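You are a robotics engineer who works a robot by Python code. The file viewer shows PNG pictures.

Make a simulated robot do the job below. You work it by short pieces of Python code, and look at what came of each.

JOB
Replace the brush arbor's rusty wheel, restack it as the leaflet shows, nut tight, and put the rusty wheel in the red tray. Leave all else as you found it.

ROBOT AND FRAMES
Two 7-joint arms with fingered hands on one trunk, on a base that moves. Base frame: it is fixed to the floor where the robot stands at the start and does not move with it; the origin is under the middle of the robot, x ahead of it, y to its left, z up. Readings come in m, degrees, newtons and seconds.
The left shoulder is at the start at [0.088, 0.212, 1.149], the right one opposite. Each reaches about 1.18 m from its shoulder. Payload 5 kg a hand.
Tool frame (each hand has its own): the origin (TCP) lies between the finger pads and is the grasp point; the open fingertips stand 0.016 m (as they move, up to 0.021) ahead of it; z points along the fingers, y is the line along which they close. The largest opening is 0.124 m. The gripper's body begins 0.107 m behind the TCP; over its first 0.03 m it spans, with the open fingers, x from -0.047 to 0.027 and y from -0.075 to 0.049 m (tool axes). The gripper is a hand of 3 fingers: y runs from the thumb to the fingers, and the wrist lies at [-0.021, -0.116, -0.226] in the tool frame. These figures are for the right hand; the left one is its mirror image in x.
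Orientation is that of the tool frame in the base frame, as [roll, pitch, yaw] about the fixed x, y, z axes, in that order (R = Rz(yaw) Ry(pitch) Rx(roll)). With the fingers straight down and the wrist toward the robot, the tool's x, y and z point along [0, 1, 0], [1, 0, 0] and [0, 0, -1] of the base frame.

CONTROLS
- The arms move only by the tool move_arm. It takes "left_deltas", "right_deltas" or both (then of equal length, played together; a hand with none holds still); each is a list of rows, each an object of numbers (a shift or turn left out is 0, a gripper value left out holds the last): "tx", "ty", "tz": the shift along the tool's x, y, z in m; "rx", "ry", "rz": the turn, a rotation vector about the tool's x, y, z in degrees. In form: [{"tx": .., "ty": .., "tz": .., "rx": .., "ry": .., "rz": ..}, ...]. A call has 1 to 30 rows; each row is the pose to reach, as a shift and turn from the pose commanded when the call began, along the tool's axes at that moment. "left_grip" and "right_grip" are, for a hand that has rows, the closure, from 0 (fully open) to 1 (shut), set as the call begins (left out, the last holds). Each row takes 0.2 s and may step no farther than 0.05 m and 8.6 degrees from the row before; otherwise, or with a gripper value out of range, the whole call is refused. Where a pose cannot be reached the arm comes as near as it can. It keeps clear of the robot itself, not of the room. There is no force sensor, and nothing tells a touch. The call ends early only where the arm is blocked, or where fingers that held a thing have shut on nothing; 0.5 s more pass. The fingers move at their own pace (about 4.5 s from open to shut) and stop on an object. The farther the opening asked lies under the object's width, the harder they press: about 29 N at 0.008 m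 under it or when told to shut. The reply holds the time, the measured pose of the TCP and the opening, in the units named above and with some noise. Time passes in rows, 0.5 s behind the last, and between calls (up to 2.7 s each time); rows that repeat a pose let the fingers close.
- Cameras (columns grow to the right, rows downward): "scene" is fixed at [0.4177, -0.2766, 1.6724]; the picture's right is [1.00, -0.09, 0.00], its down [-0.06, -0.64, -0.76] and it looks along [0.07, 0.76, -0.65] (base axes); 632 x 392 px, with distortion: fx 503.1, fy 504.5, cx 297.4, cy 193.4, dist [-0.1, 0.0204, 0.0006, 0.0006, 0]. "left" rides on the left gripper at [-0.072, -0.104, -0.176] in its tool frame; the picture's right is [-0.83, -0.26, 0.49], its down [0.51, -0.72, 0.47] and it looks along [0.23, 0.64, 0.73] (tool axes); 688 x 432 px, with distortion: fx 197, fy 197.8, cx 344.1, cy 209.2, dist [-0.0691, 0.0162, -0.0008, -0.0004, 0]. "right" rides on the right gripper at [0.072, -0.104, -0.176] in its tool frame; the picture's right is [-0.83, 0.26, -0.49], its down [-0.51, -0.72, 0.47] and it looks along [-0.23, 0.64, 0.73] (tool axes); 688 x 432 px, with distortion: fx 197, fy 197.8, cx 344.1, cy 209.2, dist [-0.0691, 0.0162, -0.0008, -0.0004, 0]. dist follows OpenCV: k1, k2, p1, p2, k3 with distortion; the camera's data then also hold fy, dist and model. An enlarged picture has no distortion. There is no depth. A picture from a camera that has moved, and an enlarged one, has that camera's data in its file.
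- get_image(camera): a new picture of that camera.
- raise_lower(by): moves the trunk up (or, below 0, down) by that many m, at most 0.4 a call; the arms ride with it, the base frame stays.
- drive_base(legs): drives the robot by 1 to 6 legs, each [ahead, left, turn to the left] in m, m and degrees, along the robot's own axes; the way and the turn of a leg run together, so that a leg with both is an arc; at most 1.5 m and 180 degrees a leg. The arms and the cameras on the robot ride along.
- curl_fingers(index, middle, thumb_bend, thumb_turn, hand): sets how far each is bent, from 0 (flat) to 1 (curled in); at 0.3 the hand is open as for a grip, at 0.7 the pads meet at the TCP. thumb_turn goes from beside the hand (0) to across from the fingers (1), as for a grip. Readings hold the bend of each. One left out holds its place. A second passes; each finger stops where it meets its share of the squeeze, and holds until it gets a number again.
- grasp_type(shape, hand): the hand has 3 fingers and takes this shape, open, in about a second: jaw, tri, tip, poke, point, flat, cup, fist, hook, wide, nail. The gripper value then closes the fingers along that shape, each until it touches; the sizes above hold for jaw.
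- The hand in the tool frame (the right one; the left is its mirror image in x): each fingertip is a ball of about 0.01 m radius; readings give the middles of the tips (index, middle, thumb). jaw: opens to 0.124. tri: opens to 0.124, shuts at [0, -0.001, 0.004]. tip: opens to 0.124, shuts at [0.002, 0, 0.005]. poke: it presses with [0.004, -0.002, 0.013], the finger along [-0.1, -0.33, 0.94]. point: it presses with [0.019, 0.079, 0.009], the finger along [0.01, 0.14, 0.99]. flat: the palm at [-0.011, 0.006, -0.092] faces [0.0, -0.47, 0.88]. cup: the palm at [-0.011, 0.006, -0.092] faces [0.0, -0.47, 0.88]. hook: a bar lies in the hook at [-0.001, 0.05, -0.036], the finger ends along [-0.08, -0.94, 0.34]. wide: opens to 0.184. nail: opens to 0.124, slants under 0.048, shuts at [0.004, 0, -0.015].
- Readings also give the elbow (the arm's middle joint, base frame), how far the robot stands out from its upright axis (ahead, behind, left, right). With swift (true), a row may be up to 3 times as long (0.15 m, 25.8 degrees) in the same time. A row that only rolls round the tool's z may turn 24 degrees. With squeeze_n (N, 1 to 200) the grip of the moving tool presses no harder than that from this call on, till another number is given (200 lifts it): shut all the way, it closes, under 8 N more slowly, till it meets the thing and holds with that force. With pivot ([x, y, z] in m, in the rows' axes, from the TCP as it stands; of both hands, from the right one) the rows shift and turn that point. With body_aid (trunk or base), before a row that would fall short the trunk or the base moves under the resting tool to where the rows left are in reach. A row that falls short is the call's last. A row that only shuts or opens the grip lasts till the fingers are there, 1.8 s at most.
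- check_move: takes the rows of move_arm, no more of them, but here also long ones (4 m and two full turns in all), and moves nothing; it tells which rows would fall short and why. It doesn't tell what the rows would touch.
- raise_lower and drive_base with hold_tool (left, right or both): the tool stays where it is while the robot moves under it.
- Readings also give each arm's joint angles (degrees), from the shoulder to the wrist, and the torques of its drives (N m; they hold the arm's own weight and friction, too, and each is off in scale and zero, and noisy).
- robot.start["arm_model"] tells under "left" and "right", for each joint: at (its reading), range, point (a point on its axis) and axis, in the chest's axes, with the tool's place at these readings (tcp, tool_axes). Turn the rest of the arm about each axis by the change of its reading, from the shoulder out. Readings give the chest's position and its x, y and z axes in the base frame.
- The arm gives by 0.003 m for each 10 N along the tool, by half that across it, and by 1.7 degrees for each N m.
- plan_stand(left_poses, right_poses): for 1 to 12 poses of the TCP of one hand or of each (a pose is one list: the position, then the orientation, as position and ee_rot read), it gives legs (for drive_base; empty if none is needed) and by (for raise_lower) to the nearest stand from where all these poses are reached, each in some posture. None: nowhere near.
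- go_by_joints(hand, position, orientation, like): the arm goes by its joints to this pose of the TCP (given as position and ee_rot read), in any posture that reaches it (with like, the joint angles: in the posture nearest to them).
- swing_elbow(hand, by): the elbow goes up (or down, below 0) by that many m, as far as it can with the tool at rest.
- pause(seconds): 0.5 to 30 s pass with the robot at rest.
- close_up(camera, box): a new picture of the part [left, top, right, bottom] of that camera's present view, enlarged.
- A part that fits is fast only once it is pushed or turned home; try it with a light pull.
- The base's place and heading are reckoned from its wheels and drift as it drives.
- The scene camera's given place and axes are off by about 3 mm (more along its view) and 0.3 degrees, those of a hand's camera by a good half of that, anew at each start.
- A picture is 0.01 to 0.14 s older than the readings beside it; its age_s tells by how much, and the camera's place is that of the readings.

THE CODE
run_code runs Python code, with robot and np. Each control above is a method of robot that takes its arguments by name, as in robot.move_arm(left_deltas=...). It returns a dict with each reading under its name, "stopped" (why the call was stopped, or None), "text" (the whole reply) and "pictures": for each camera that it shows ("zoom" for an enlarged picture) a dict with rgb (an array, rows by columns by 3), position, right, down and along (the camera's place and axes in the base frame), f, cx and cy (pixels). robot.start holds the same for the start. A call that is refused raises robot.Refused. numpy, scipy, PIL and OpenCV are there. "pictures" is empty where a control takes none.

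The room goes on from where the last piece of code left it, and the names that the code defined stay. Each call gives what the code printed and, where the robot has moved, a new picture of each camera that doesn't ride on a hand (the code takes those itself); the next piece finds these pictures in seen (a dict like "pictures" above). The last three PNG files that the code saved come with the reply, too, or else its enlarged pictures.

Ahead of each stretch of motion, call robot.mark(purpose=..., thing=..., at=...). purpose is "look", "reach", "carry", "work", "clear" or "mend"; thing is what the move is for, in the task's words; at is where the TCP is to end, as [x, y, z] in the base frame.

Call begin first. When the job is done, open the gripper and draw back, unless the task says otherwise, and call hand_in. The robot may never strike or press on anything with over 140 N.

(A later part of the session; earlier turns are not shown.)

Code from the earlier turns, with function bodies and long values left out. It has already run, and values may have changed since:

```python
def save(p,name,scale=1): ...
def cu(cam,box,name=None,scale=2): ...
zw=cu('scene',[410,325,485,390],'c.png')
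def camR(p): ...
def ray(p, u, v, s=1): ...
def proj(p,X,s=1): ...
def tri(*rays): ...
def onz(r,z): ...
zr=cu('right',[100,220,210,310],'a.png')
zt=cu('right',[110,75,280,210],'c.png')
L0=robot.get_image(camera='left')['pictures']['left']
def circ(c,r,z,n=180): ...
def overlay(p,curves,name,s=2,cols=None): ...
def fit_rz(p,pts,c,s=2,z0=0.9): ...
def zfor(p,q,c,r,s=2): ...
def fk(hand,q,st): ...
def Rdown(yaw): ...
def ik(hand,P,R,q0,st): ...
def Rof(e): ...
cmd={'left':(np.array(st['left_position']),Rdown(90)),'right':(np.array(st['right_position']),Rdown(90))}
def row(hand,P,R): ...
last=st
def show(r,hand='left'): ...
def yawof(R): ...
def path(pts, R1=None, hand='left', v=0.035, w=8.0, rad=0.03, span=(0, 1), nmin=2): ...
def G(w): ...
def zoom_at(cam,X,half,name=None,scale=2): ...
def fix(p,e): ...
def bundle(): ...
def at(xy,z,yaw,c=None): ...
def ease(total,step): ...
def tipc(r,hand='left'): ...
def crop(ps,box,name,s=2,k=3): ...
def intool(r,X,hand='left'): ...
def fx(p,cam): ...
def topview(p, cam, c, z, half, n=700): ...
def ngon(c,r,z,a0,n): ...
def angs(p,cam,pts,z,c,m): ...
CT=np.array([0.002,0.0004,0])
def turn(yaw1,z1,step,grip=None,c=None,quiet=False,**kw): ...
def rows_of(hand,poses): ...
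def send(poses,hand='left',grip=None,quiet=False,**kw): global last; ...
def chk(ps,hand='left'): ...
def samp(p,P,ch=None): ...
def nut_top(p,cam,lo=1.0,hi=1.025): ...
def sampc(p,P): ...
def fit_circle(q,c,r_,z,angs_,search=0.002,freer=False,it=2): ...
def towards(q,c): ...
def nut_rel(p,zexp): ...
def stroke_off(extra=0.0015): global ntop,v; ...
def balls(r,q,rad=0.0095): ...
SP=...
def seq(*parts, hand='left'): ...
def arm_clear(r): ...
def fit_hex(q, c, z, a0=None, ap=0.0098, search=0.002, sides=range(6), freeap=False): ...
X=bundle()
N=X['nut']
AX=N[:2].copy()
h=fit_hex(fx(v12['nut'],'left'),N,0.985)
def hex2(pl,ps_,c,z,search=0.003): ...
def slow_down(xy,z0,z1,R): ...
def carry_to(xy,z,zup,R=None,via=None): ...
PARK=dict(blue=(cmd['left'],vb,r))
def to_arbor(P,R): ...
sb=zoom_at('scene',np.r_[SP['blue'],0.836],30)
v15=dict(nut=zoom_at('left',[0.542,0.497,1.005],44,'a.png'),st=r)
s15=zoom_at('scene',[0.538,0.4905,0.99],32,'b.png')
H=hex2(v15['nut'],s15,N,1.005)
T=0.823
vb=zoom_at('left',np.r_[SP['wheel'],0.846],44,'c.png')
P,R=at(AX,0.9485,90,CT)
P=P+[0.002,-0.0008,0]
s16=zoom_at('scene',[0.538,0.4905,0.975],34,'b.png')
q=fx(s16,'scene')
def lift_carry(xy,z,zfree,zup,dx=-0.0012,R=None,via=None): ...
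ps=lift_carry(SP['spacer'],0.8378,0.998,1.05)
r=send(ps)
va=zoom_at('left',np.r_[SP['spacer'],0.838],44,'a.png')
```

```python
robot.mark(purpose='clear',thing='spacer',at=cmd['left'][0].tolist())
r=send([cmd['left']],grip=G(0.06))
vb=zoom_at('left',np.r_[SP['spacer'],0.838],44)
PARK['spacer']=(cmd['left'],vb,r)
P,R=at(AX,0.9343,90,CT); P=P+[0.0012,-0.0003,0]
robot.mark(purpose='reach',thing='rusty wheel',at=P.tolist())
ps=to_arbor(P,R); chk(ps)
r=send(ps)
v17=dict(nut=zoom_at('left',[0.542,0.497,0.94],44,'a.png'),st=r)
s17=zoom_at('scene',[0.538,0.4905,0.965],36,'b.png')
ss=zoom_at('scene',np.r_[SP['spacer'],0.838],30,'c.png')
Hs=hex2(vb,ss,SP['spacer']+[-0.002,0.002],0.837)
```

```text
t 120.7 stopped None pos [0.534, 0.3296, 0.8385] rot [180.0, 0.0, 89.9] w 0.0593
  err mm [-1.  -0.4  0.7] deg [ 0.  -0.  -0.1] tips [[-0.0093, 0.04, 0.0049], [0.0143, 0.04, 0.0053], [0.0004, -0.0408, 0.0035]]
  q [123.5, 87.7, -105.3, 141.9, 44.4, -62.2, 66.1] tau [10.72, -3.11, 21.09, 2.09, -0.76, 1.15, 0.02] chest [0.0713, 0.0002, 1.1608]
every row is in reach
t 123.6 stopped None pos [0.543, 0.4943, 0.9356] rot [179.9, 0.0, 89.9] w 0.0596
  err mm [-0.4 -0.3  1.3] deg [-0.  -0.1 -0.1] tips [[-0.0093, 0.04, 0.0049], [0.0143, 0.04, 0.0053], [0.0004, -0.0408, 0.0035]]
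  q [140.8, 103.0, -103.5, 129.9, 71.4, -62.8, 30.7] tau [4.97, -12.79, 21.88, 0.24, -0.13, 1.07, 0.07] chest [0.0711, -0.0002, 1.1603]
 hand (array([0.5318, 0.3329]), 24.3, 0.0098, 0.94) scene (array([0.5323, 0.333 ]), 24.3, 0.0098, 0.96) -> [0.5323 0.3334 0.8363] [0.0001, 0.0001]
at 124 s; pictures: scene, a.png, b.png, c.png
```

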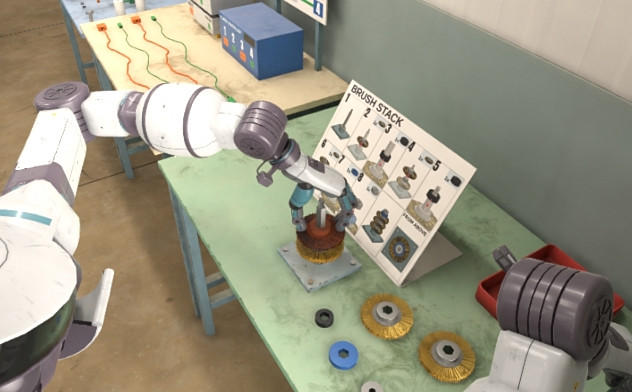

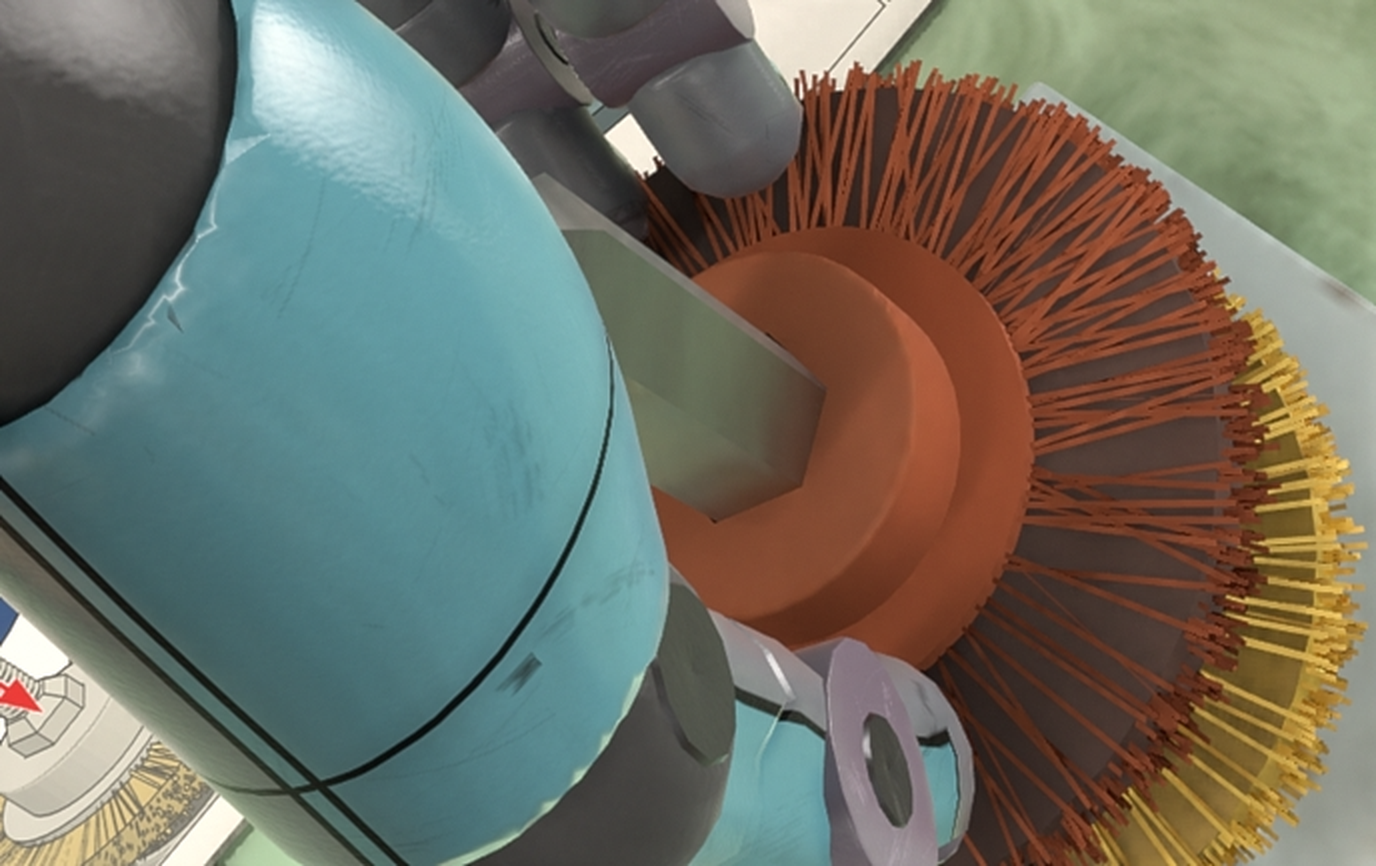

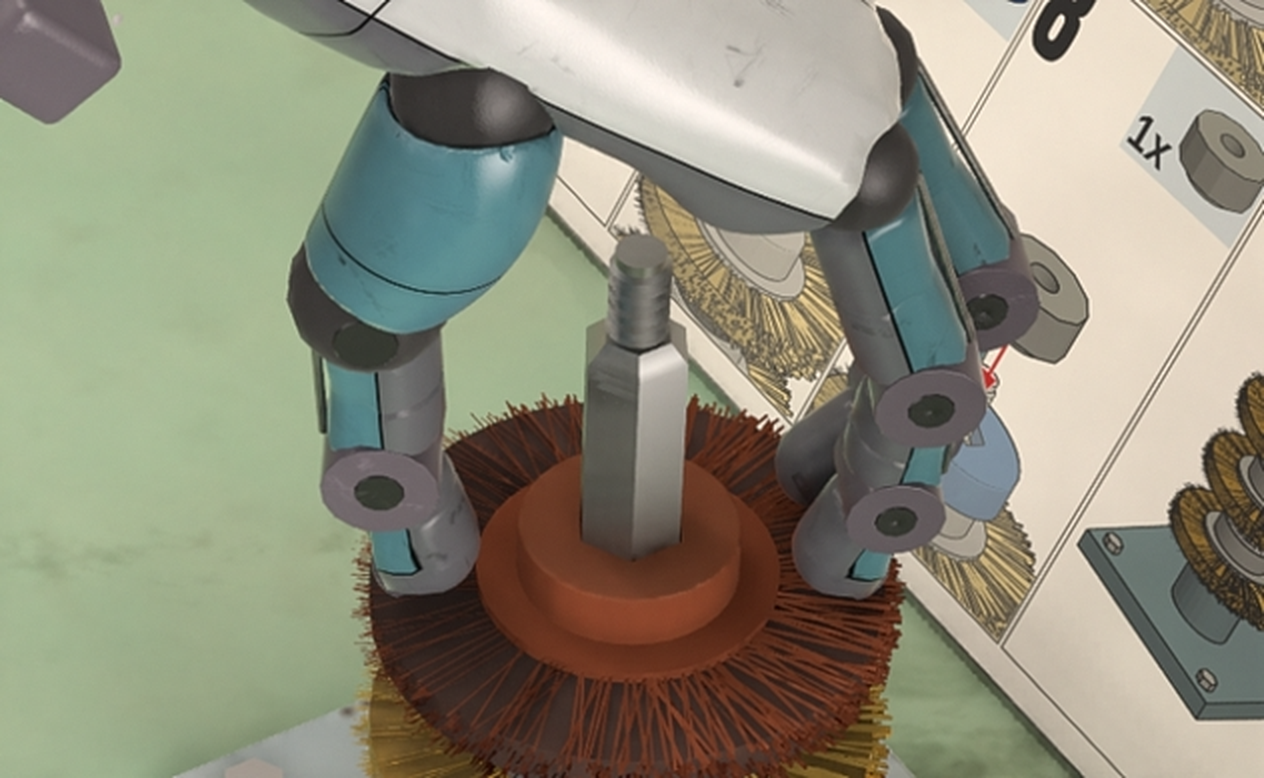

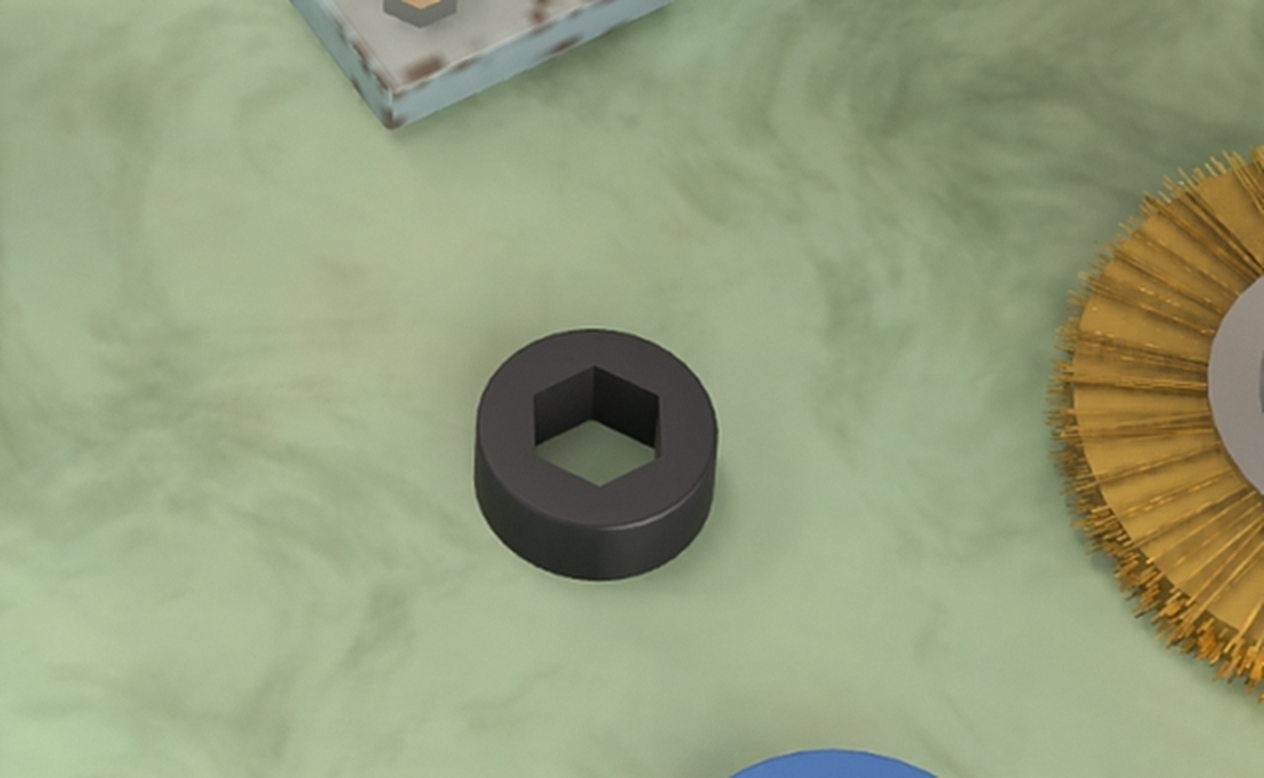

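```python
qt=fx(zt,'right'); qL=fx(L0,'left')
print('tray corner',tri(ray(qt,1043,733,2),ray(qL,926,119,2)),tri(ray(qt,1112,300,2),ray(qL,803,125,2)))
for pt in [(530,97),(1112,300),(1043,733),(230,570)]: print('tray',onz(ray(qt,*pt,2),T+0.04))
def segd(A,B):
    return np.linalg.norm(A[:,None]-B[None],axis=2).min()
def line(a,b,n=25): return np.array(a)+np.linspace(0,1,n)[:,None]*(np.array(b)-np.array(a))
LEAF=np.r_[line([0.703,0.399,0.825],[0.836,0.46,1.087]),line([0.836,0.46,1.087],[0.655,0.843,1.087])]
RH=np.r_[line([0.875,0.02,1.06],[0.69,-0.01,1.29]),line([0.73,0.012,1.06],[0.70,0.086,1.24])]
def predict(ps,every=2):
    q=np.array(last['left_joint angles'])
    for i,(P,R) in enumerate(ps):
        q,e=ik('left',P,R,q,last); pts=fk('left',q,last)[2]; FA=np.r_[line(pts[1],pts[3]),line(pts[3],pts[5])]; cam=(P+R@[-0.072,-0.104,-0.176])[None]
        if i%every==0 or i==len(ps)-1: print(i,P.round(3),q.round(0),'elbow',pts[3].round(2),'arm-leaf %.3f arm-arbor %.3f hand-leaf %.3f cam-right %.3f'%(segd(FA,LEAF),segd(FA,N[None]),segd(line(P+[0,0,-0.02],pts[5]),LEAF),segd(cam,RH)))
def lift_rows(zfree,dx=-0.0008):
    P,R0=cmd['left']; ps=[]; dz=0; stp=0.003
    while P[2]+dz<zfree:
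        dz+=stp; stp=min(stp+0.004,0.014); ps.append((P+[dx*min(1,dz/0.008),0,dz],R0))
    return ps
TR=np.array([0.985,0.297]); RT=Rdown(115)
l=lift_rows(1.012)
ps=seq(lambda:l,lambda:path([np.r_[l[-1][0][:2],1.065],[0.65,0.33,1.05],[0.80,0.29,0.97],np.r_[TR,0.94],np.r_[TR,0.875]],RT,rad=0.025,v=0.045,span=(0.1,0.7)))
print(len(ps)); chk(ps); predict(ps)
```

```text
tray corner (array([0.9383, 0.1826, 0.8656]), [0.0001, 0.0001]) (array([1.1392, 0.276 , 0.8707]), [0.0025, 0.0025])
tray [1.0677 0.4576 0.863 ]
tray [1.152  0.2819 0.863 ]
tray [0.9399 0.1832 0.863 ]
tray [0.86   0.3628 0.863 ]
24
every row is in reach
0 [0.543 0.495 0.937] [ 141.  103. -103.  130.   72.  -63.   31.] elbow [0.02 0.69 1.12] arm-leaf 0.354 arm-arbor 0.198 hand-leaf 0.206 cam-right 0.444
2 [0.543 0.495 0.955] [ 142.  103. -102.  130.   73.  -65.   30.] elbow [0.02 0.69 1.12] arm-leaf 0.359 arm-arbor 0.213 hand-leaf 0.212 cam-right 0.440
4 [0.543 0.495 0.983] [143. 102. -99. 129.  76. -68.  30.] elbow [0.03 0.69 1.12] arm-leaf 0.367 arm-arbor 0.237 hand-leaf 0.222 cam-right 0.434
6 [0.543 0.495 1.011] [145. 101. -97. 129.  79. -72.  29.] elbow [0.03 0.69 1.12] arm-leaf 0.377 arm-arbor 0.261 hand-leaf 0.232 cam-right 0.429
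8 [0.543 0.495 1.043] [147. 100. -94. 128.  81. -75.  29.] elbow [0.04 0.69 1.13] arm-leaf 0.391 arm-arbor 0.290 hand-leaf 0.244 cam-right 0.427
10 [0.579 0.438 1.06 ] [147.  91. -94. 128.  78. -77.  40.] elbow [0.11 0.69 1.16] arm-leaf 0.393 arm-arbor 0.293 hand-leaf 0.208 cam-right 0.354
12 [0.628 0.363 1.053] [145.  79. -95. 128.  72. -80.  58.] elbow [0.2  0.68 1.19] arm-leaf 0.384 arm-arbor 0.281 hand-leaf 0.174 cam-right 0.253
14 [0.695 0.318 1.026] [141.  69. -98. 122.  66. -80.  69.] elbow [0.29 0.64 1.21] arm-leaf 0.341 arm-arbor 0.251 hand-leaf 0.143 cam-right 0.168
16 [0.772 0.298 0.985] [ 137.   59. -100.  112.   62.  -79.   75.] elbow [0.36 0.61 1.21] arm-leaf 0.284 arm-arbor 0.217 hand-leaf 0.131 cam-right 0.131
18 [0.856 0.292 0.961] [ 134.   51. -101.   98.   61.  -77.   77.] elbow [0.41 0.56 1.21] arm-leaf 0.233 arm-arbor 0.200 hand-leaf 0.158 cam-right 0.153
20 [0.944 0.295 0.947] [ 131.   43. -100.   81.   62.  -71.   70.] elbow [0.46 0.51 1.2 ] arm-leaf 0.188 arm-arbor 0.192 hand-leaf 0.184 cam-right 0.176
22 [0.985 0.297 0.893] [ 127.   38. -101.   72.   61.  -66.   68.] elbow [0.49 0.48 1.17] arm-leaf 0.158 arm-arbor 0.166 hand-leaf 0.194 cam-right 0.174
23 [0.985 0.297 0.875] [ 126.   38. -101.   72.   60.  -65.   69.] elbow [0.49 0.48 1.16] arm-leaf 0.152 arm-arbor 0.157 hand-leaf 0.194 cam-right 0.174
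at 124 s; pictures: scene
```

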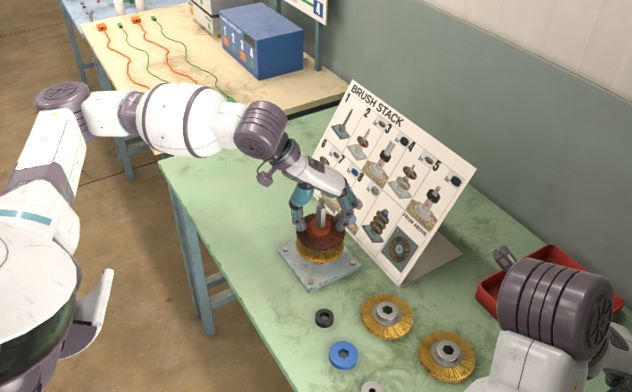

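```python
r=send([cmd['left']],grip=1,squeeze_n=16)
assert 0.030<r['left_width']<0.040
robot.mark(purpose='carry',thing='rusty wheel',at=[0.985,0.297,0.853])
r=send(ps); print(arm_clear(r))
va=zoom_at('left',np.r_[TR,0.85],75,'a.png')
s18=zoom_at('scene',np.r_[TR,0.87],50,'b.png')
z18=zoom_at('right',np.r_[TR,0.86],60,'c.png')
```

```text
t 125.4 stopped None pos [0.5435, 0.4939, 0.9358] rot [179.7, 0.1, 89.9] w 0.0338
  err mm [ 0.1 -0.7  1.5] deg [-0.1 -0.3 -0.1] tips [[-0.0093, 0.0261, 0.0048], [0.0161, 0.0246, 0.0052], [-0.0006, -0.0305, 0.0041]]
  q [140.8, 103.1, -103.5, 129.9, 71.4, -62.7, 30.8] tau [3.54, -12.35, 20.92, 0.61, -0.04, 0.29, -0.13] chest [0.0712, -0.0002, 1.1603]
t 130.8 stopped None pos [0.984, 0.2953, 0.8774] rot [179.9, 0.1, 115.0] w 0.0318
  err mm [-1.  -1.7  2.4] deg [-0.05 -0.13  0.  ] tips [[-0.0076, 0.0259, 0.0051], [0.0161, 0.0246, 0.0052], [-0.0006, -0.0305, 0.0041]]
  q [126.3, 38.1, -101.6, 72.6, 60.7, -64.8, 69.3] tau [34.3, -4.47, 25.59, -1.7, -1.16, 1.22, 0.17] chest [0.0717, 0.001, 1.1592]
(array([0.49, 0.48, 1.16]), array([0.87, 0.27, 1.1 ]), np.float64(0.159))
at 131 s; pictures: scene, a.png, b.png, c.png
```

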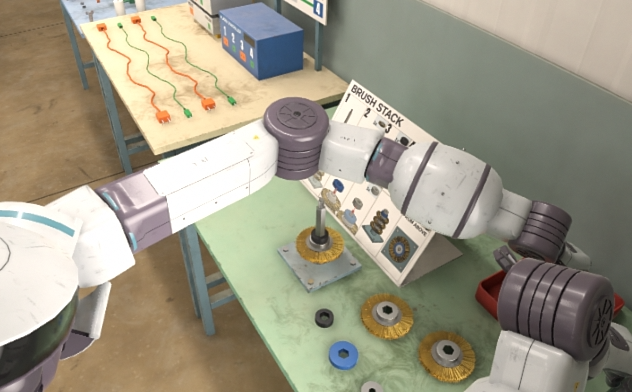

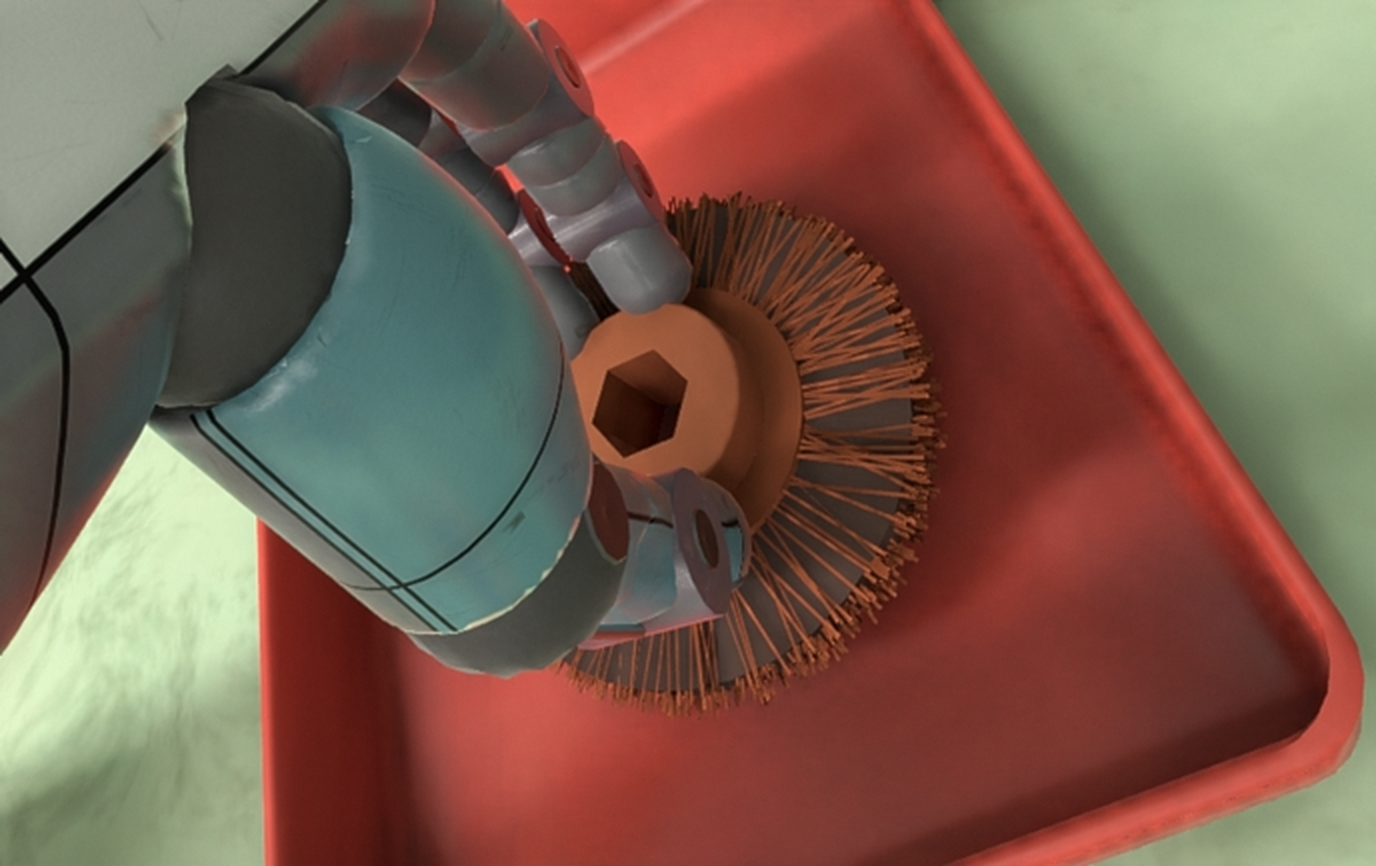

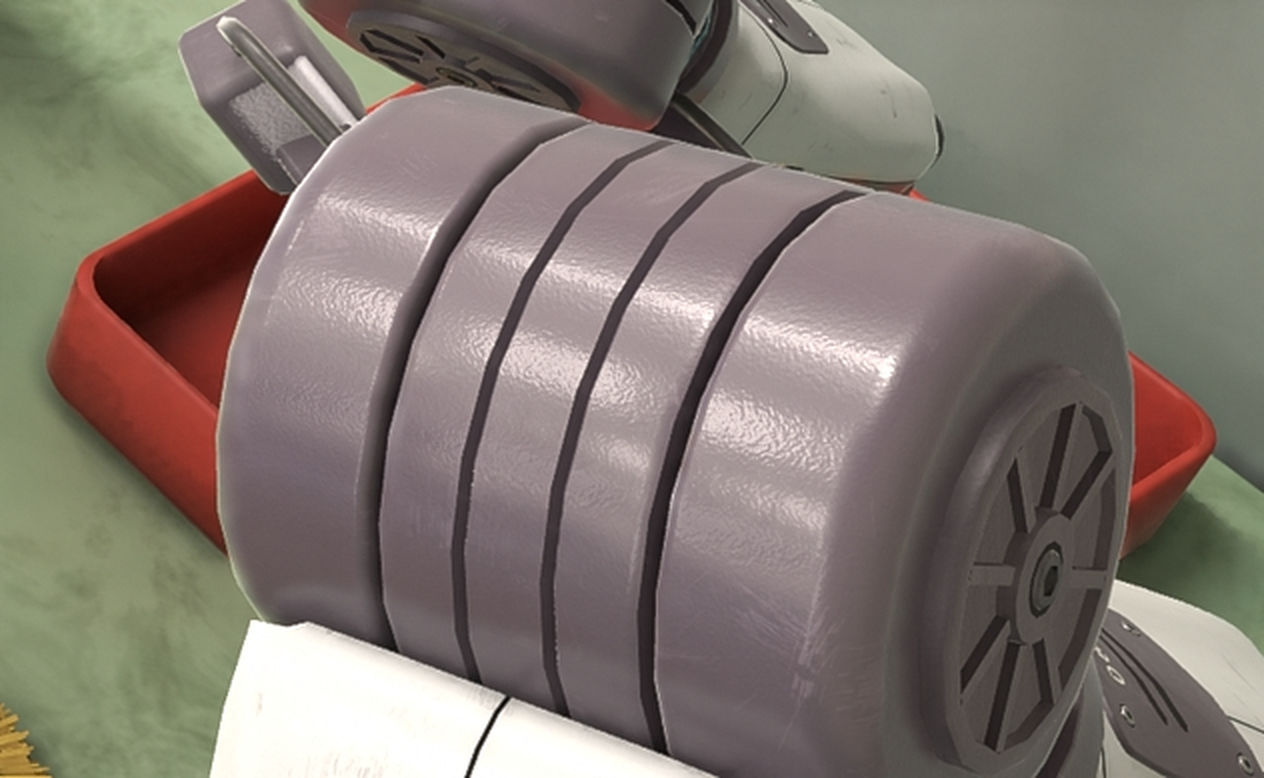

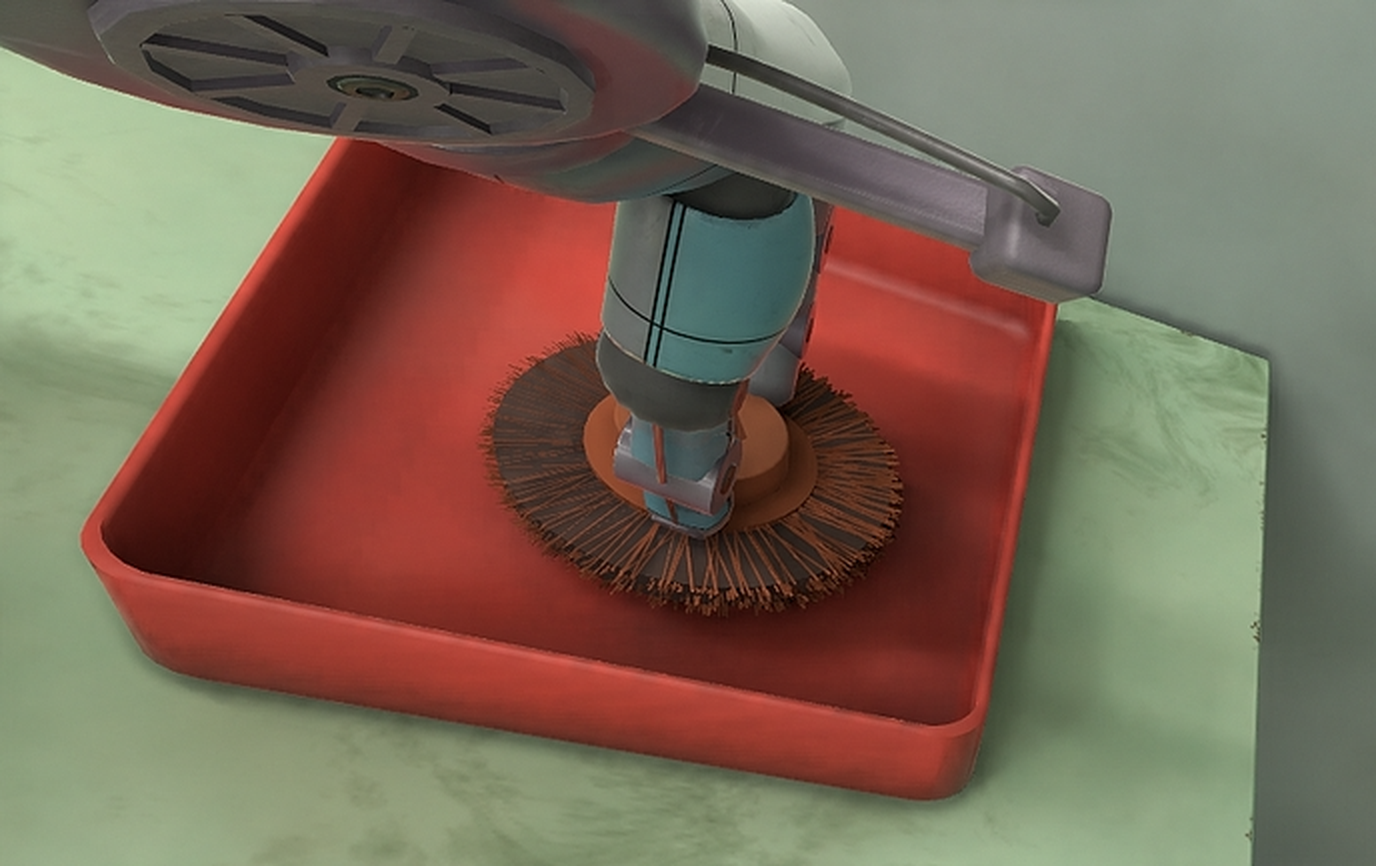

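```python
s19=zoom_at('scene',[0.538,0.4905,0.935],38,'b.png')
r=send(path([np.r_[TR,0.8522]],v=0.012))
va=zoom_at('left',np.r_[TR,0.85],44)
robot.mark(purpose='clear',thing='rusty wheel',at=cmd['left'][0].tolist())
r=send([cmd['left']],grip=G(0.064))
vb=zoom_at('left',np.r_[TR,0.85],44)
for p in (va,vb): print(fit_hex(fx(p,'left'),TR+[-0.002,0.001],0.851,search=0.004,freeap=True))
NW=X['hex']; hN=fit_hex(fx(zw,'scene'),NW,NW[2]); print(hN,fit_hex(fx(zr,'right'),NW,NW[2]))
yN=90+hN[1]-24.6
P,R=at(NW,0.875,yN,CT); P=P+[0.001,0.0008,0]
robot.mark(purpose='reach',thing='new wheel',at=[P[0],P[1],0.849])
ps=path([np.r_[TR,0.92],np.r_[P[:2],0.925],P],R,rad=0.03,v=0.045); chk(ps); predict(ps)
r=send(ps)
v20=zoom_at('left',NW,44,'a.png'); h=fit_hex(fx(v20,'left'),NW,NW[2],search=0.003); print(h,intool(r,np.r_[h[0],NW[2]]))
```

```text
t 131.9 stopped None pos [0.9851, 0.2952, 0.855] rot [179.9, 0.1, 115.0] w 0.0318
  err mm [ 0.1 -1.8  2.8] deg [-0.05 -0.13  0.  ] tips [[-0.0076, 0.0259, 0.0051], [0.0161, 0.0246, 0.0052], [-0.0006, -0.0305, 0.0041]]
  q [124.5, 37.8, -101.4, 71.7, 59.5, -63.5, 69.7] tau [30.78, -4.19, 22.17, -0.57, -0.68, 0.64, -0.02] chest [0.0705, -0.0004, 1.1588]
t 133.6 stopped None pos [0.9849, 0.2962, 0.8542] rot [179.9, 0.1, 115.0] w 0.0663
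  err mm [-0.1 -0.8  2. ] deg [-0.05 -0.13  0.  ] tips [[-0.0088, 0.0431, 0.004], [0.0151, 0.0422, 0.0038], [-0.0001, -0.0439, 0.0029]]
  q [124.4, 37.8, -101.4, 71.8, 59.4, -63.5, 69.8] tau [31.02, -4.71, 23.08, -1.17, -0.61, 0.73, 0.12] chest [0.0705, -0.0004, 1.1588]
(array([0.9845, 0.2986]), 49.4, 0.00982, 1.0)
(array([0.9835, 0.2996]), 49.4, 0.00983, 1.0)
(array([0.7521, 0.2249]), 48.4, 0.0098, 1.0) (array([0.7525, 0.225 ]), 48.6, 0.0098, 0.98)
every row is in reach
0 [0.985 0.297 0.868] [ 125.   38. -101.   72.   60.  -64.   69.] elbow [0.49 0.48 1.16] arm-leaf 0.149 arm-arbor 0.153 hand-leaf 0.193 cam-right 0.175
2 [0.954 0.287 0.921] [ 129.   41. -100.   79.   61.  -69.   70.] elbow [0.47 0.5  1.18] arm-leaf 0.180 arm-arbor 0.178 hand-leaf 0.194 cam-right 0.163
4 [0.878 0.263 0.922] [ 131.   47. -101.   95.   58.  -75.   79.] elbow [0.44 0.53 1.19] arm-leaf 0.223 arm-arbor 0.180 hand-leaf 0.191 cam-right 0.143
6 [0.801 0.239 0.924] [ 132.   51. -101.  108.   57.  -80.   86.] elbow [0.42 0.56 1.19] arm-leaf 0.273 arm-arbor 0.186 hand-leaf 0.188 cam-right 0.096
8 [0.754 0.224 0.891] [ 130.   52. -103.  115.   53.  -81.   92.] elbow [0.41 0.57 1.18] arm-leaf 0.291 arm-arbor 0.174 hand-leaf 0.186 cam-right 0.100
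9 [0.754 0.224 0.875] [ 129.   52. -103.  115.   52.  -81.   93.] elbow [0.41 0.57 1.17] arm-leaf 0.284 arm-arbor 0.165 hand-leaf 0.184 cam-right 0.106
t 134.4 stopped stopped in row 2 (left hand): the held thing left the tool; the commanded pose is now the measured one pos [0.9825, 0.2974, 0.8769] rot [179.9, 0.1, 115.0] w 0.0616
  err mm [228.7  73.7   1.9] deg [-0.05 -0.13  1.2 ] tips [[-0.0088, 0.0414, 0.0055], [0.0157, 0.0423, 0.0052], [-0.0007, -0.0431, 0.0035]]
  q [126.4, 38.2, -101.9, 72.5, 60.9, -64.5, 69.2] tau [33.76, -3.79, 24.3, -1.27, -0.97, 0.87, 0.06] chest [0.0702, -0.0006, 1.1585]
t: 134.4
left_position: [0.9825, 0.2974, 0.8769]
left_ee_rot: [179.9, 0.1, 115.0]
left_width: 0.0616
left_shape: jaw
left_bend: [0.49, 0.49, 0.5, 1.0]
left_fingertips: [[-0.0088, 0.0414, 0.0055], [0.0157, 0.0423, 0.0052], [-0.0007, -0.0431, 0.0035]]
left_joint angles: [126.4, 38.2, -101.9, 72.5, 60.9, -64.5, 69.2]
left_joint torques: [33.76, -3.79, 24.3, -1.27, -0.97, 0.87, 0.06]
left_elbow: [0.4845, 0.4805, 1.1653]
right_position: [0.8036, 0.0123, 1.0634]
right_ee_rot: [-180.0, 0.0, 90.0]
right_width: 0.1238
right_shape: jaw
right_bend: [0.3, 0.3, 0.3, 0.97]
right_fingertips: [[0.0104, 0.0716, 0.004], [-0.0153, 0.0712, 0.0053], [0.0002, -0.0724, 0.0027]]
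right_joint angles: [97.8, 9.9, -36.4, 99.5, 26.1, -115.1, 41.9]
right_joint torques: [41.96, -4.38, 12.62, 7.01, -0.55, 0.91, 0.19]
right_elbow: [0.5289, -0.2735, 0.9705]
left joints allow a turn about the tool's z of: [100.0, -80.0]
trunk travel left (down, up): [-0.34, 0.223]
robot x, y, heading: [0.0028, -0.001, 0.1]
stands out: [1.058, 0.287, 0.567, 0.355]
chest position: [0.0702, -0.0006, 1.1585]
chest axes: [[0.8385, 0.0001, -0.5449], [0.0001, 1.0, 0.0003], [0.5449, -0.0003, 0.8385]]
stopped in row 2 (left hand): the held thing left the tool; the commanded pose is now the measured one
Traceback (most recent call last):
  File "code40", line 14, in <module>
    r=send(ps)
  File "code18", line 20, in send
    if r['stopped'] or np.degrees(Rot.from_matrix(Rof(r[hand+'_ee_rot'])@R.T).magnitude())>4: print(r['text']); raise RuntimeError('stopped')
                                                                                                                ^^^^^^^^^^^^^^^^^^^^^^^^^^^^^
RuntimeError: stopped
at 134 s; pictures: scene, b.png
```

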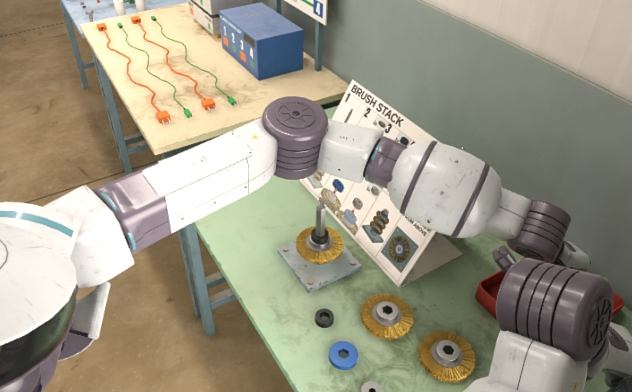

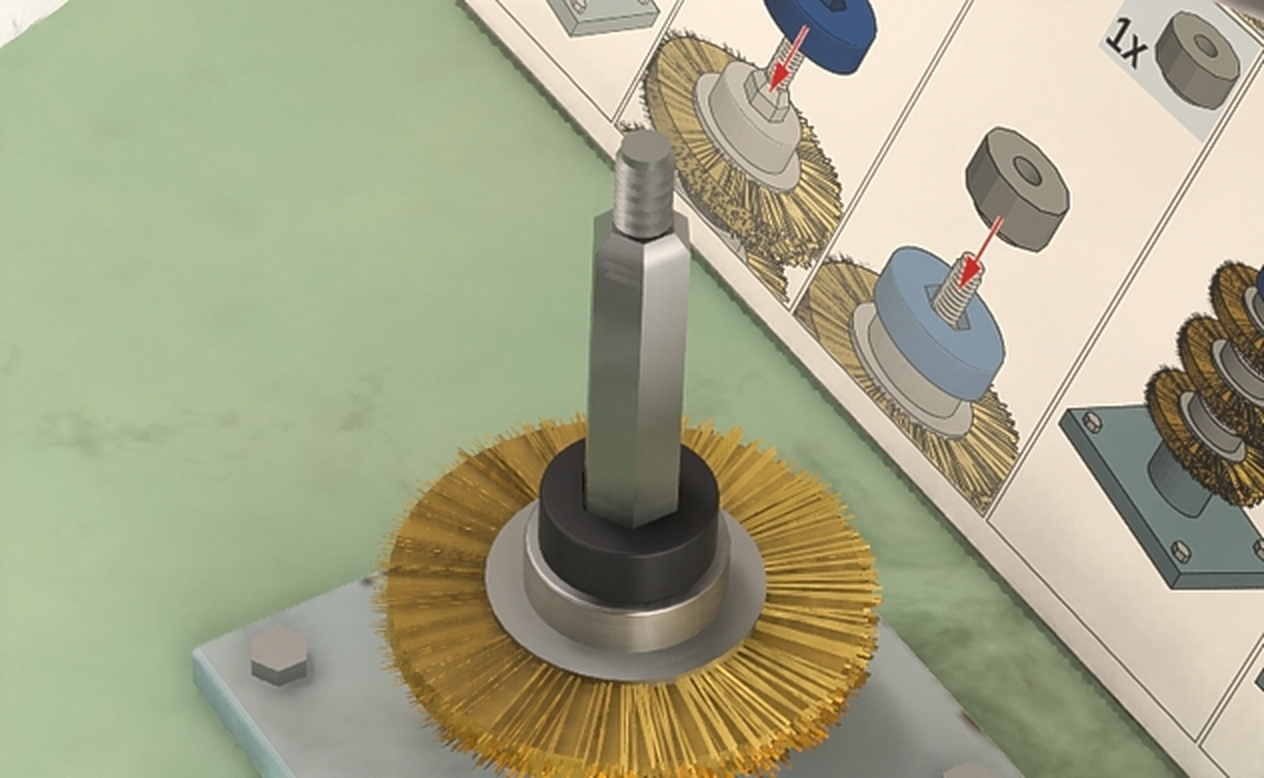

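```python
cmd['left']=(np.array(last['left_position']),Rof(last['left_ee_rot']))
z=zoom_at('right',np.r_[TR,0.86],60,'c.png')
vb=zoom_at('left',np.r_[TR,0.85],44,'a.png'); print(fit_hex(fx(vb,'left'),TR+[-0.002,0.001],0.851,search=0.004,freeap=True))
```

```text
(array([0.9845, 0.3   ]), 49.4, 0.00986, 1.0)
at 134 s; pictures: c.png, a.png
```

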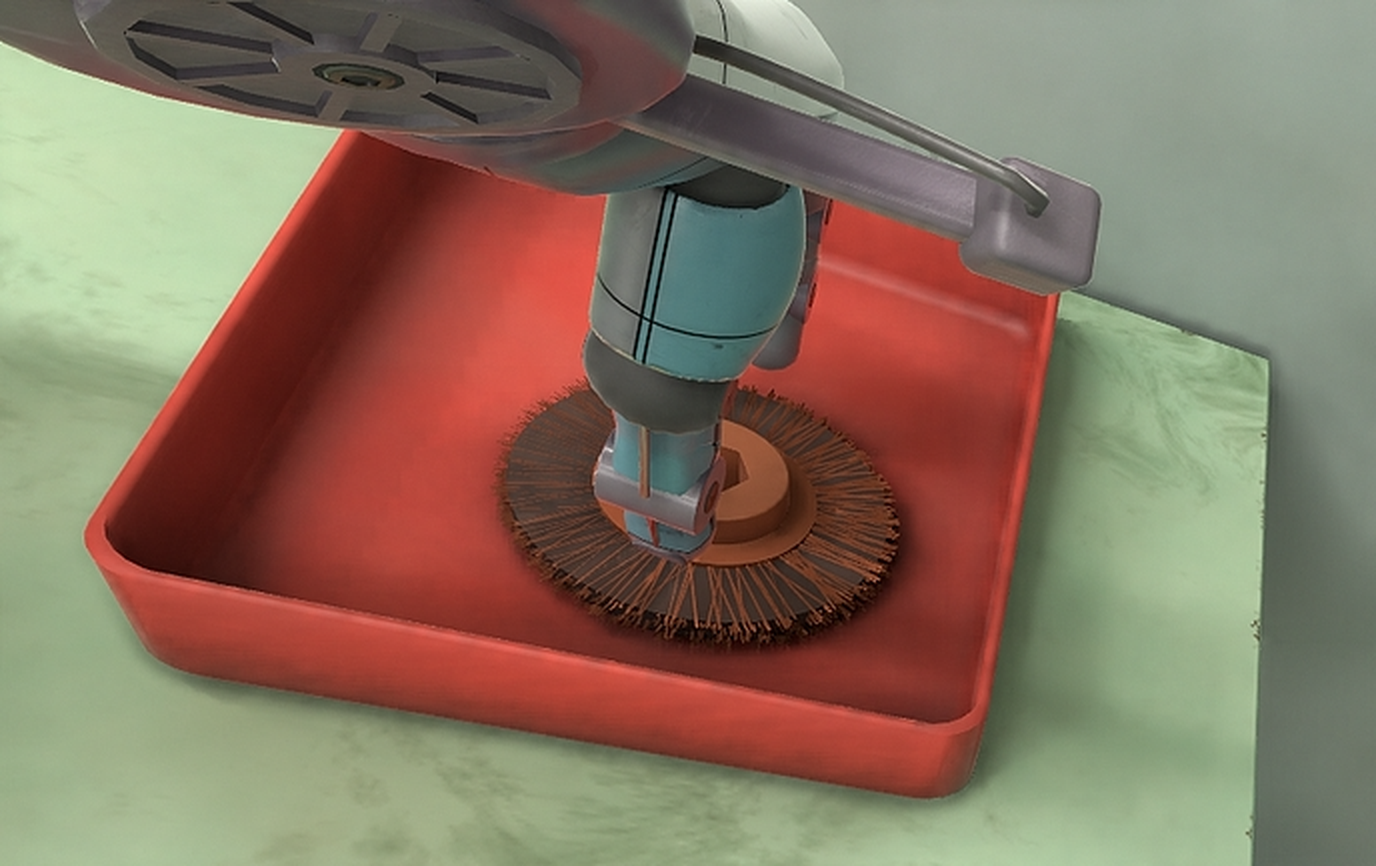

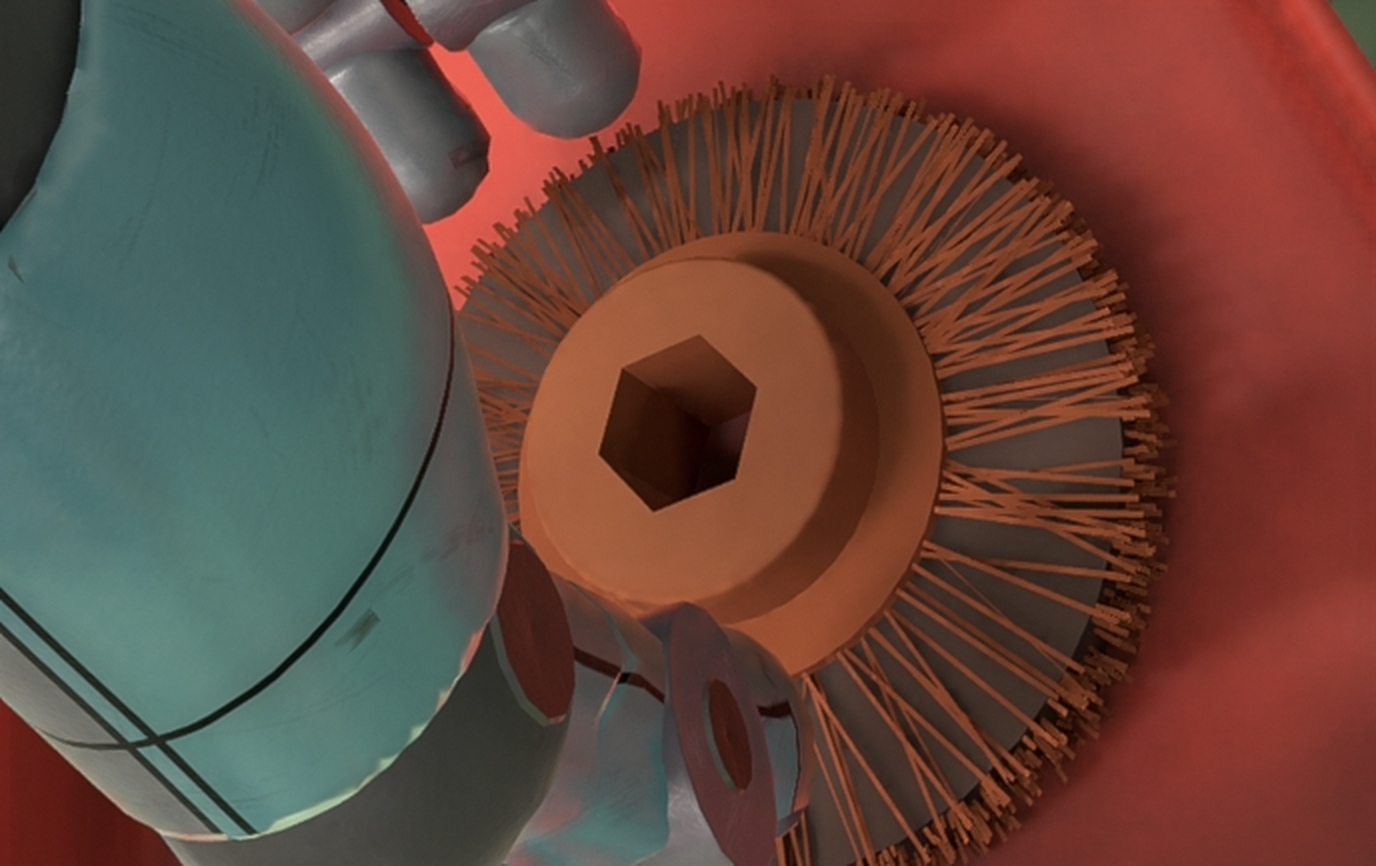

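```python
P,R=at(NW,0.872,yN,CT); P=P+[0.001,0.0008,0]
ps=path([np.r_[cmd['left'][0][:2],0.92],np.r_[P[:2],0.92],P],R,rad=0.03,v=0.045); chk(ps)
r=send(ps)
v20=zoom_at('left',NW,44,'a.png'); h=fit_hex(fx(v20,'left'),NW,NW[2],search=0.003); print(h,intool(r,np.r_[h[0],NW[2]]))
```

```text
every row is in reach
t 136.6 stopped None pos [0.7542, 0.222, 0.8704] rot [-179.9, -0.2, 114.0] w 0.0621
  err mm [ 0.4 -1.7 -1.6] deg [0.14 0.17 0.2 ] tips [[-0.0088, 0.0414, 0.0055], [0.0157, 0.0423, 0.0052], [-0.0007, -0.0431, 0.0035]]
  q [128.8, 51.5, -104.1, 114.9, 51.9, -80.2, 93.7] tau [24.99, -4.98, 25.1, 0.12, -0.91, 0.17, -0.08] chest [0.0707, -0.0004, 1.161]
(array([0.7528, 0.2248]), 48.3, 0.0098, 1.0) [ 0.0031 -0.0001  0.0237]
at 137 s; pictures: scene, a.png
```

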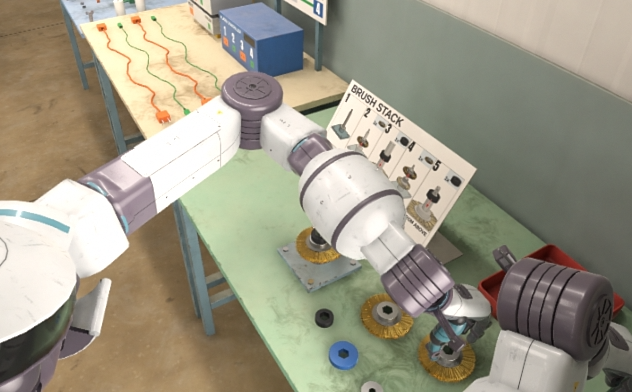

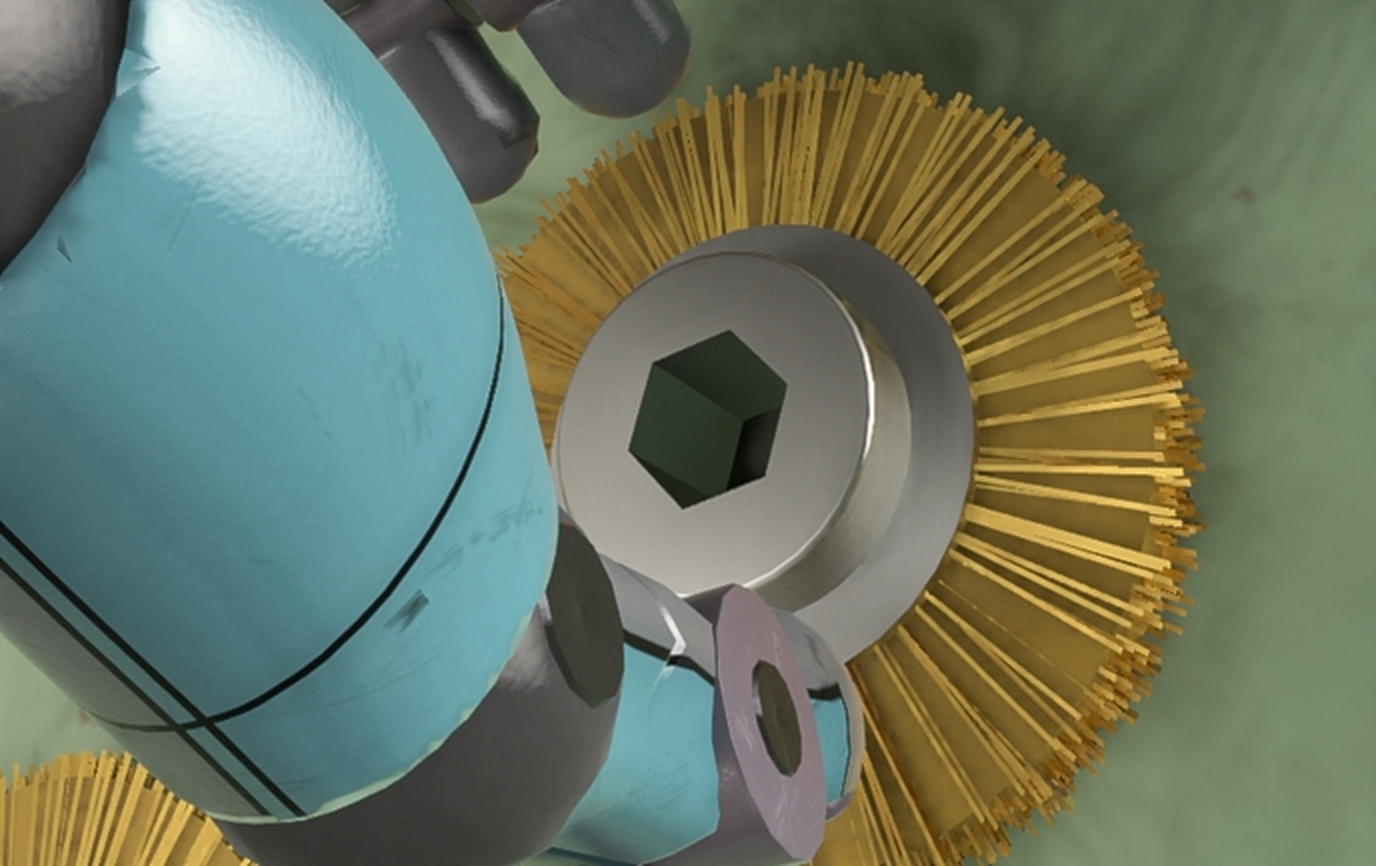

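```python
P,R=cmd['left']; P=P+R@[0.0008,-0.0004,0.0208]
r=send(path([P],R,v=0.012))
r=send([cmd['left']],grip=1,squeeze_n=14)
v21=zoom_at('left',NW,44,'c.png'); h=fit_hex(fx(v21,'left'),NW,NW[2],search=0.003,freeap=True); hc=intool(r,np.r_[h[0],NW[2]]); print(h,hc)
assert 0.030<r['left_width']<0.040 and 0.0005<hc[2]<0.005
yA=yN-(h[1]-24.6)
P,R=at(AX,1.037,yA,hc); P=P+[0.001,0,0]
robot.mark(purpose='carry',thing='new wheel',at=[P[0],P[1],0.936])
P0=cmd['left'][0]
ps=path([np.r_[P0[:2],0.91],[0.64,0.37,1.06],np.r_[P[:2],1.06],P],R,rad=0.025,v=0.035,span=(0.1,0.7)); chk(ps)
r=send(ps)
v22=zoom_at('left',np.r_[AX,1.03],44,'a.png'); s22=zoom_at('scene',[0.538,0.4905,1.01],32,'b.png')
H=hex2(v22,s22,N,r['left_position'][2]-hc[2]); print(intool(r,H[0]),(H[0][:2]-AX)*1000)
```

```text
t 137.7 stopped None pos [0.7526, 0.2248, 0.8503] rot [-179.8, -0.2, 114.0] w 0.0621
  err mm [-0.5  0.5 -0.9] deg [0.1  0.26 0.2 ] tips [[-0.0088, 0.0414, 0.0055], [0.0157, 0.0423, 0.0052], [-0.0007, -0.0431, 0.0035]]
  q [127.0, 51.6, -104.4, 114.6, 50.1, -79.4, 94.3] tau [24.03, -3.14, 24.76, 0.19, -1.14, 0.23, 0.13] chest [0.071, -0.0003, 1.1609]
t 139.7 stopped None pos [0.7522, 0.2245, 0.8505] rot [-179.9, -0.1, 114.0] w 0.0337
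  err mm [-0.9  0.2 -0.7] deg [0.05 0.13 0.2 ] tips [[-0.0086, 0.0264, 0.0054], [0.0162, 0.0242, 0.0042], [0.0006, -0.032, 0.004]]
  q [127.0, 51.6, -104.4, 114.7, 50.0, -79.4, 94.4] tau [25.57, -4.31, 25.18, 0.75, -1.04, 0.19, -0.11] chest [0.071, -0.0003, 1.1609]
(array([0.7532, 0.2249]), 48.6, 0.00985, 1.0) [-0.0001  0.0011  0.0038]
every row is in reach
t 143.3 stopped None pos [0.5422, 0.4986, 1.0352] rot [180.0, -0.3, 89.7] w 0.0323
  err mm [-0.3  1.7 -1.8] deg [ 0.3 -0.  -0.1] tips [[-0.0094, 0.0247, 0.0047], [0.0146, 0.0234, 0.0049], [0.001, -0.0308, 0.0041]]
  q [144.7, 100.4, -92.2, 127.7, 81.3, -74.4, 28.2] tau [7.28, -15.41, 24.66, -1.02, -0.5, 2.13, 0.15] chest [0.07, 0.001, 1.1558]
 hand (array([0.5436, 0.4992]), 22.8, 0.0098, 0.85) scene (array([0.5419, 0.4989]), 23.3, 0.0098, 0.96) -> [0.5423 0.4984 1.0325] [0.0007, 0.0007]
[-0.0002  0.0001  0.0027] [-0.2512  1.4806]
at 143 s; pictures: scene, c.png, a.png, b.png
```

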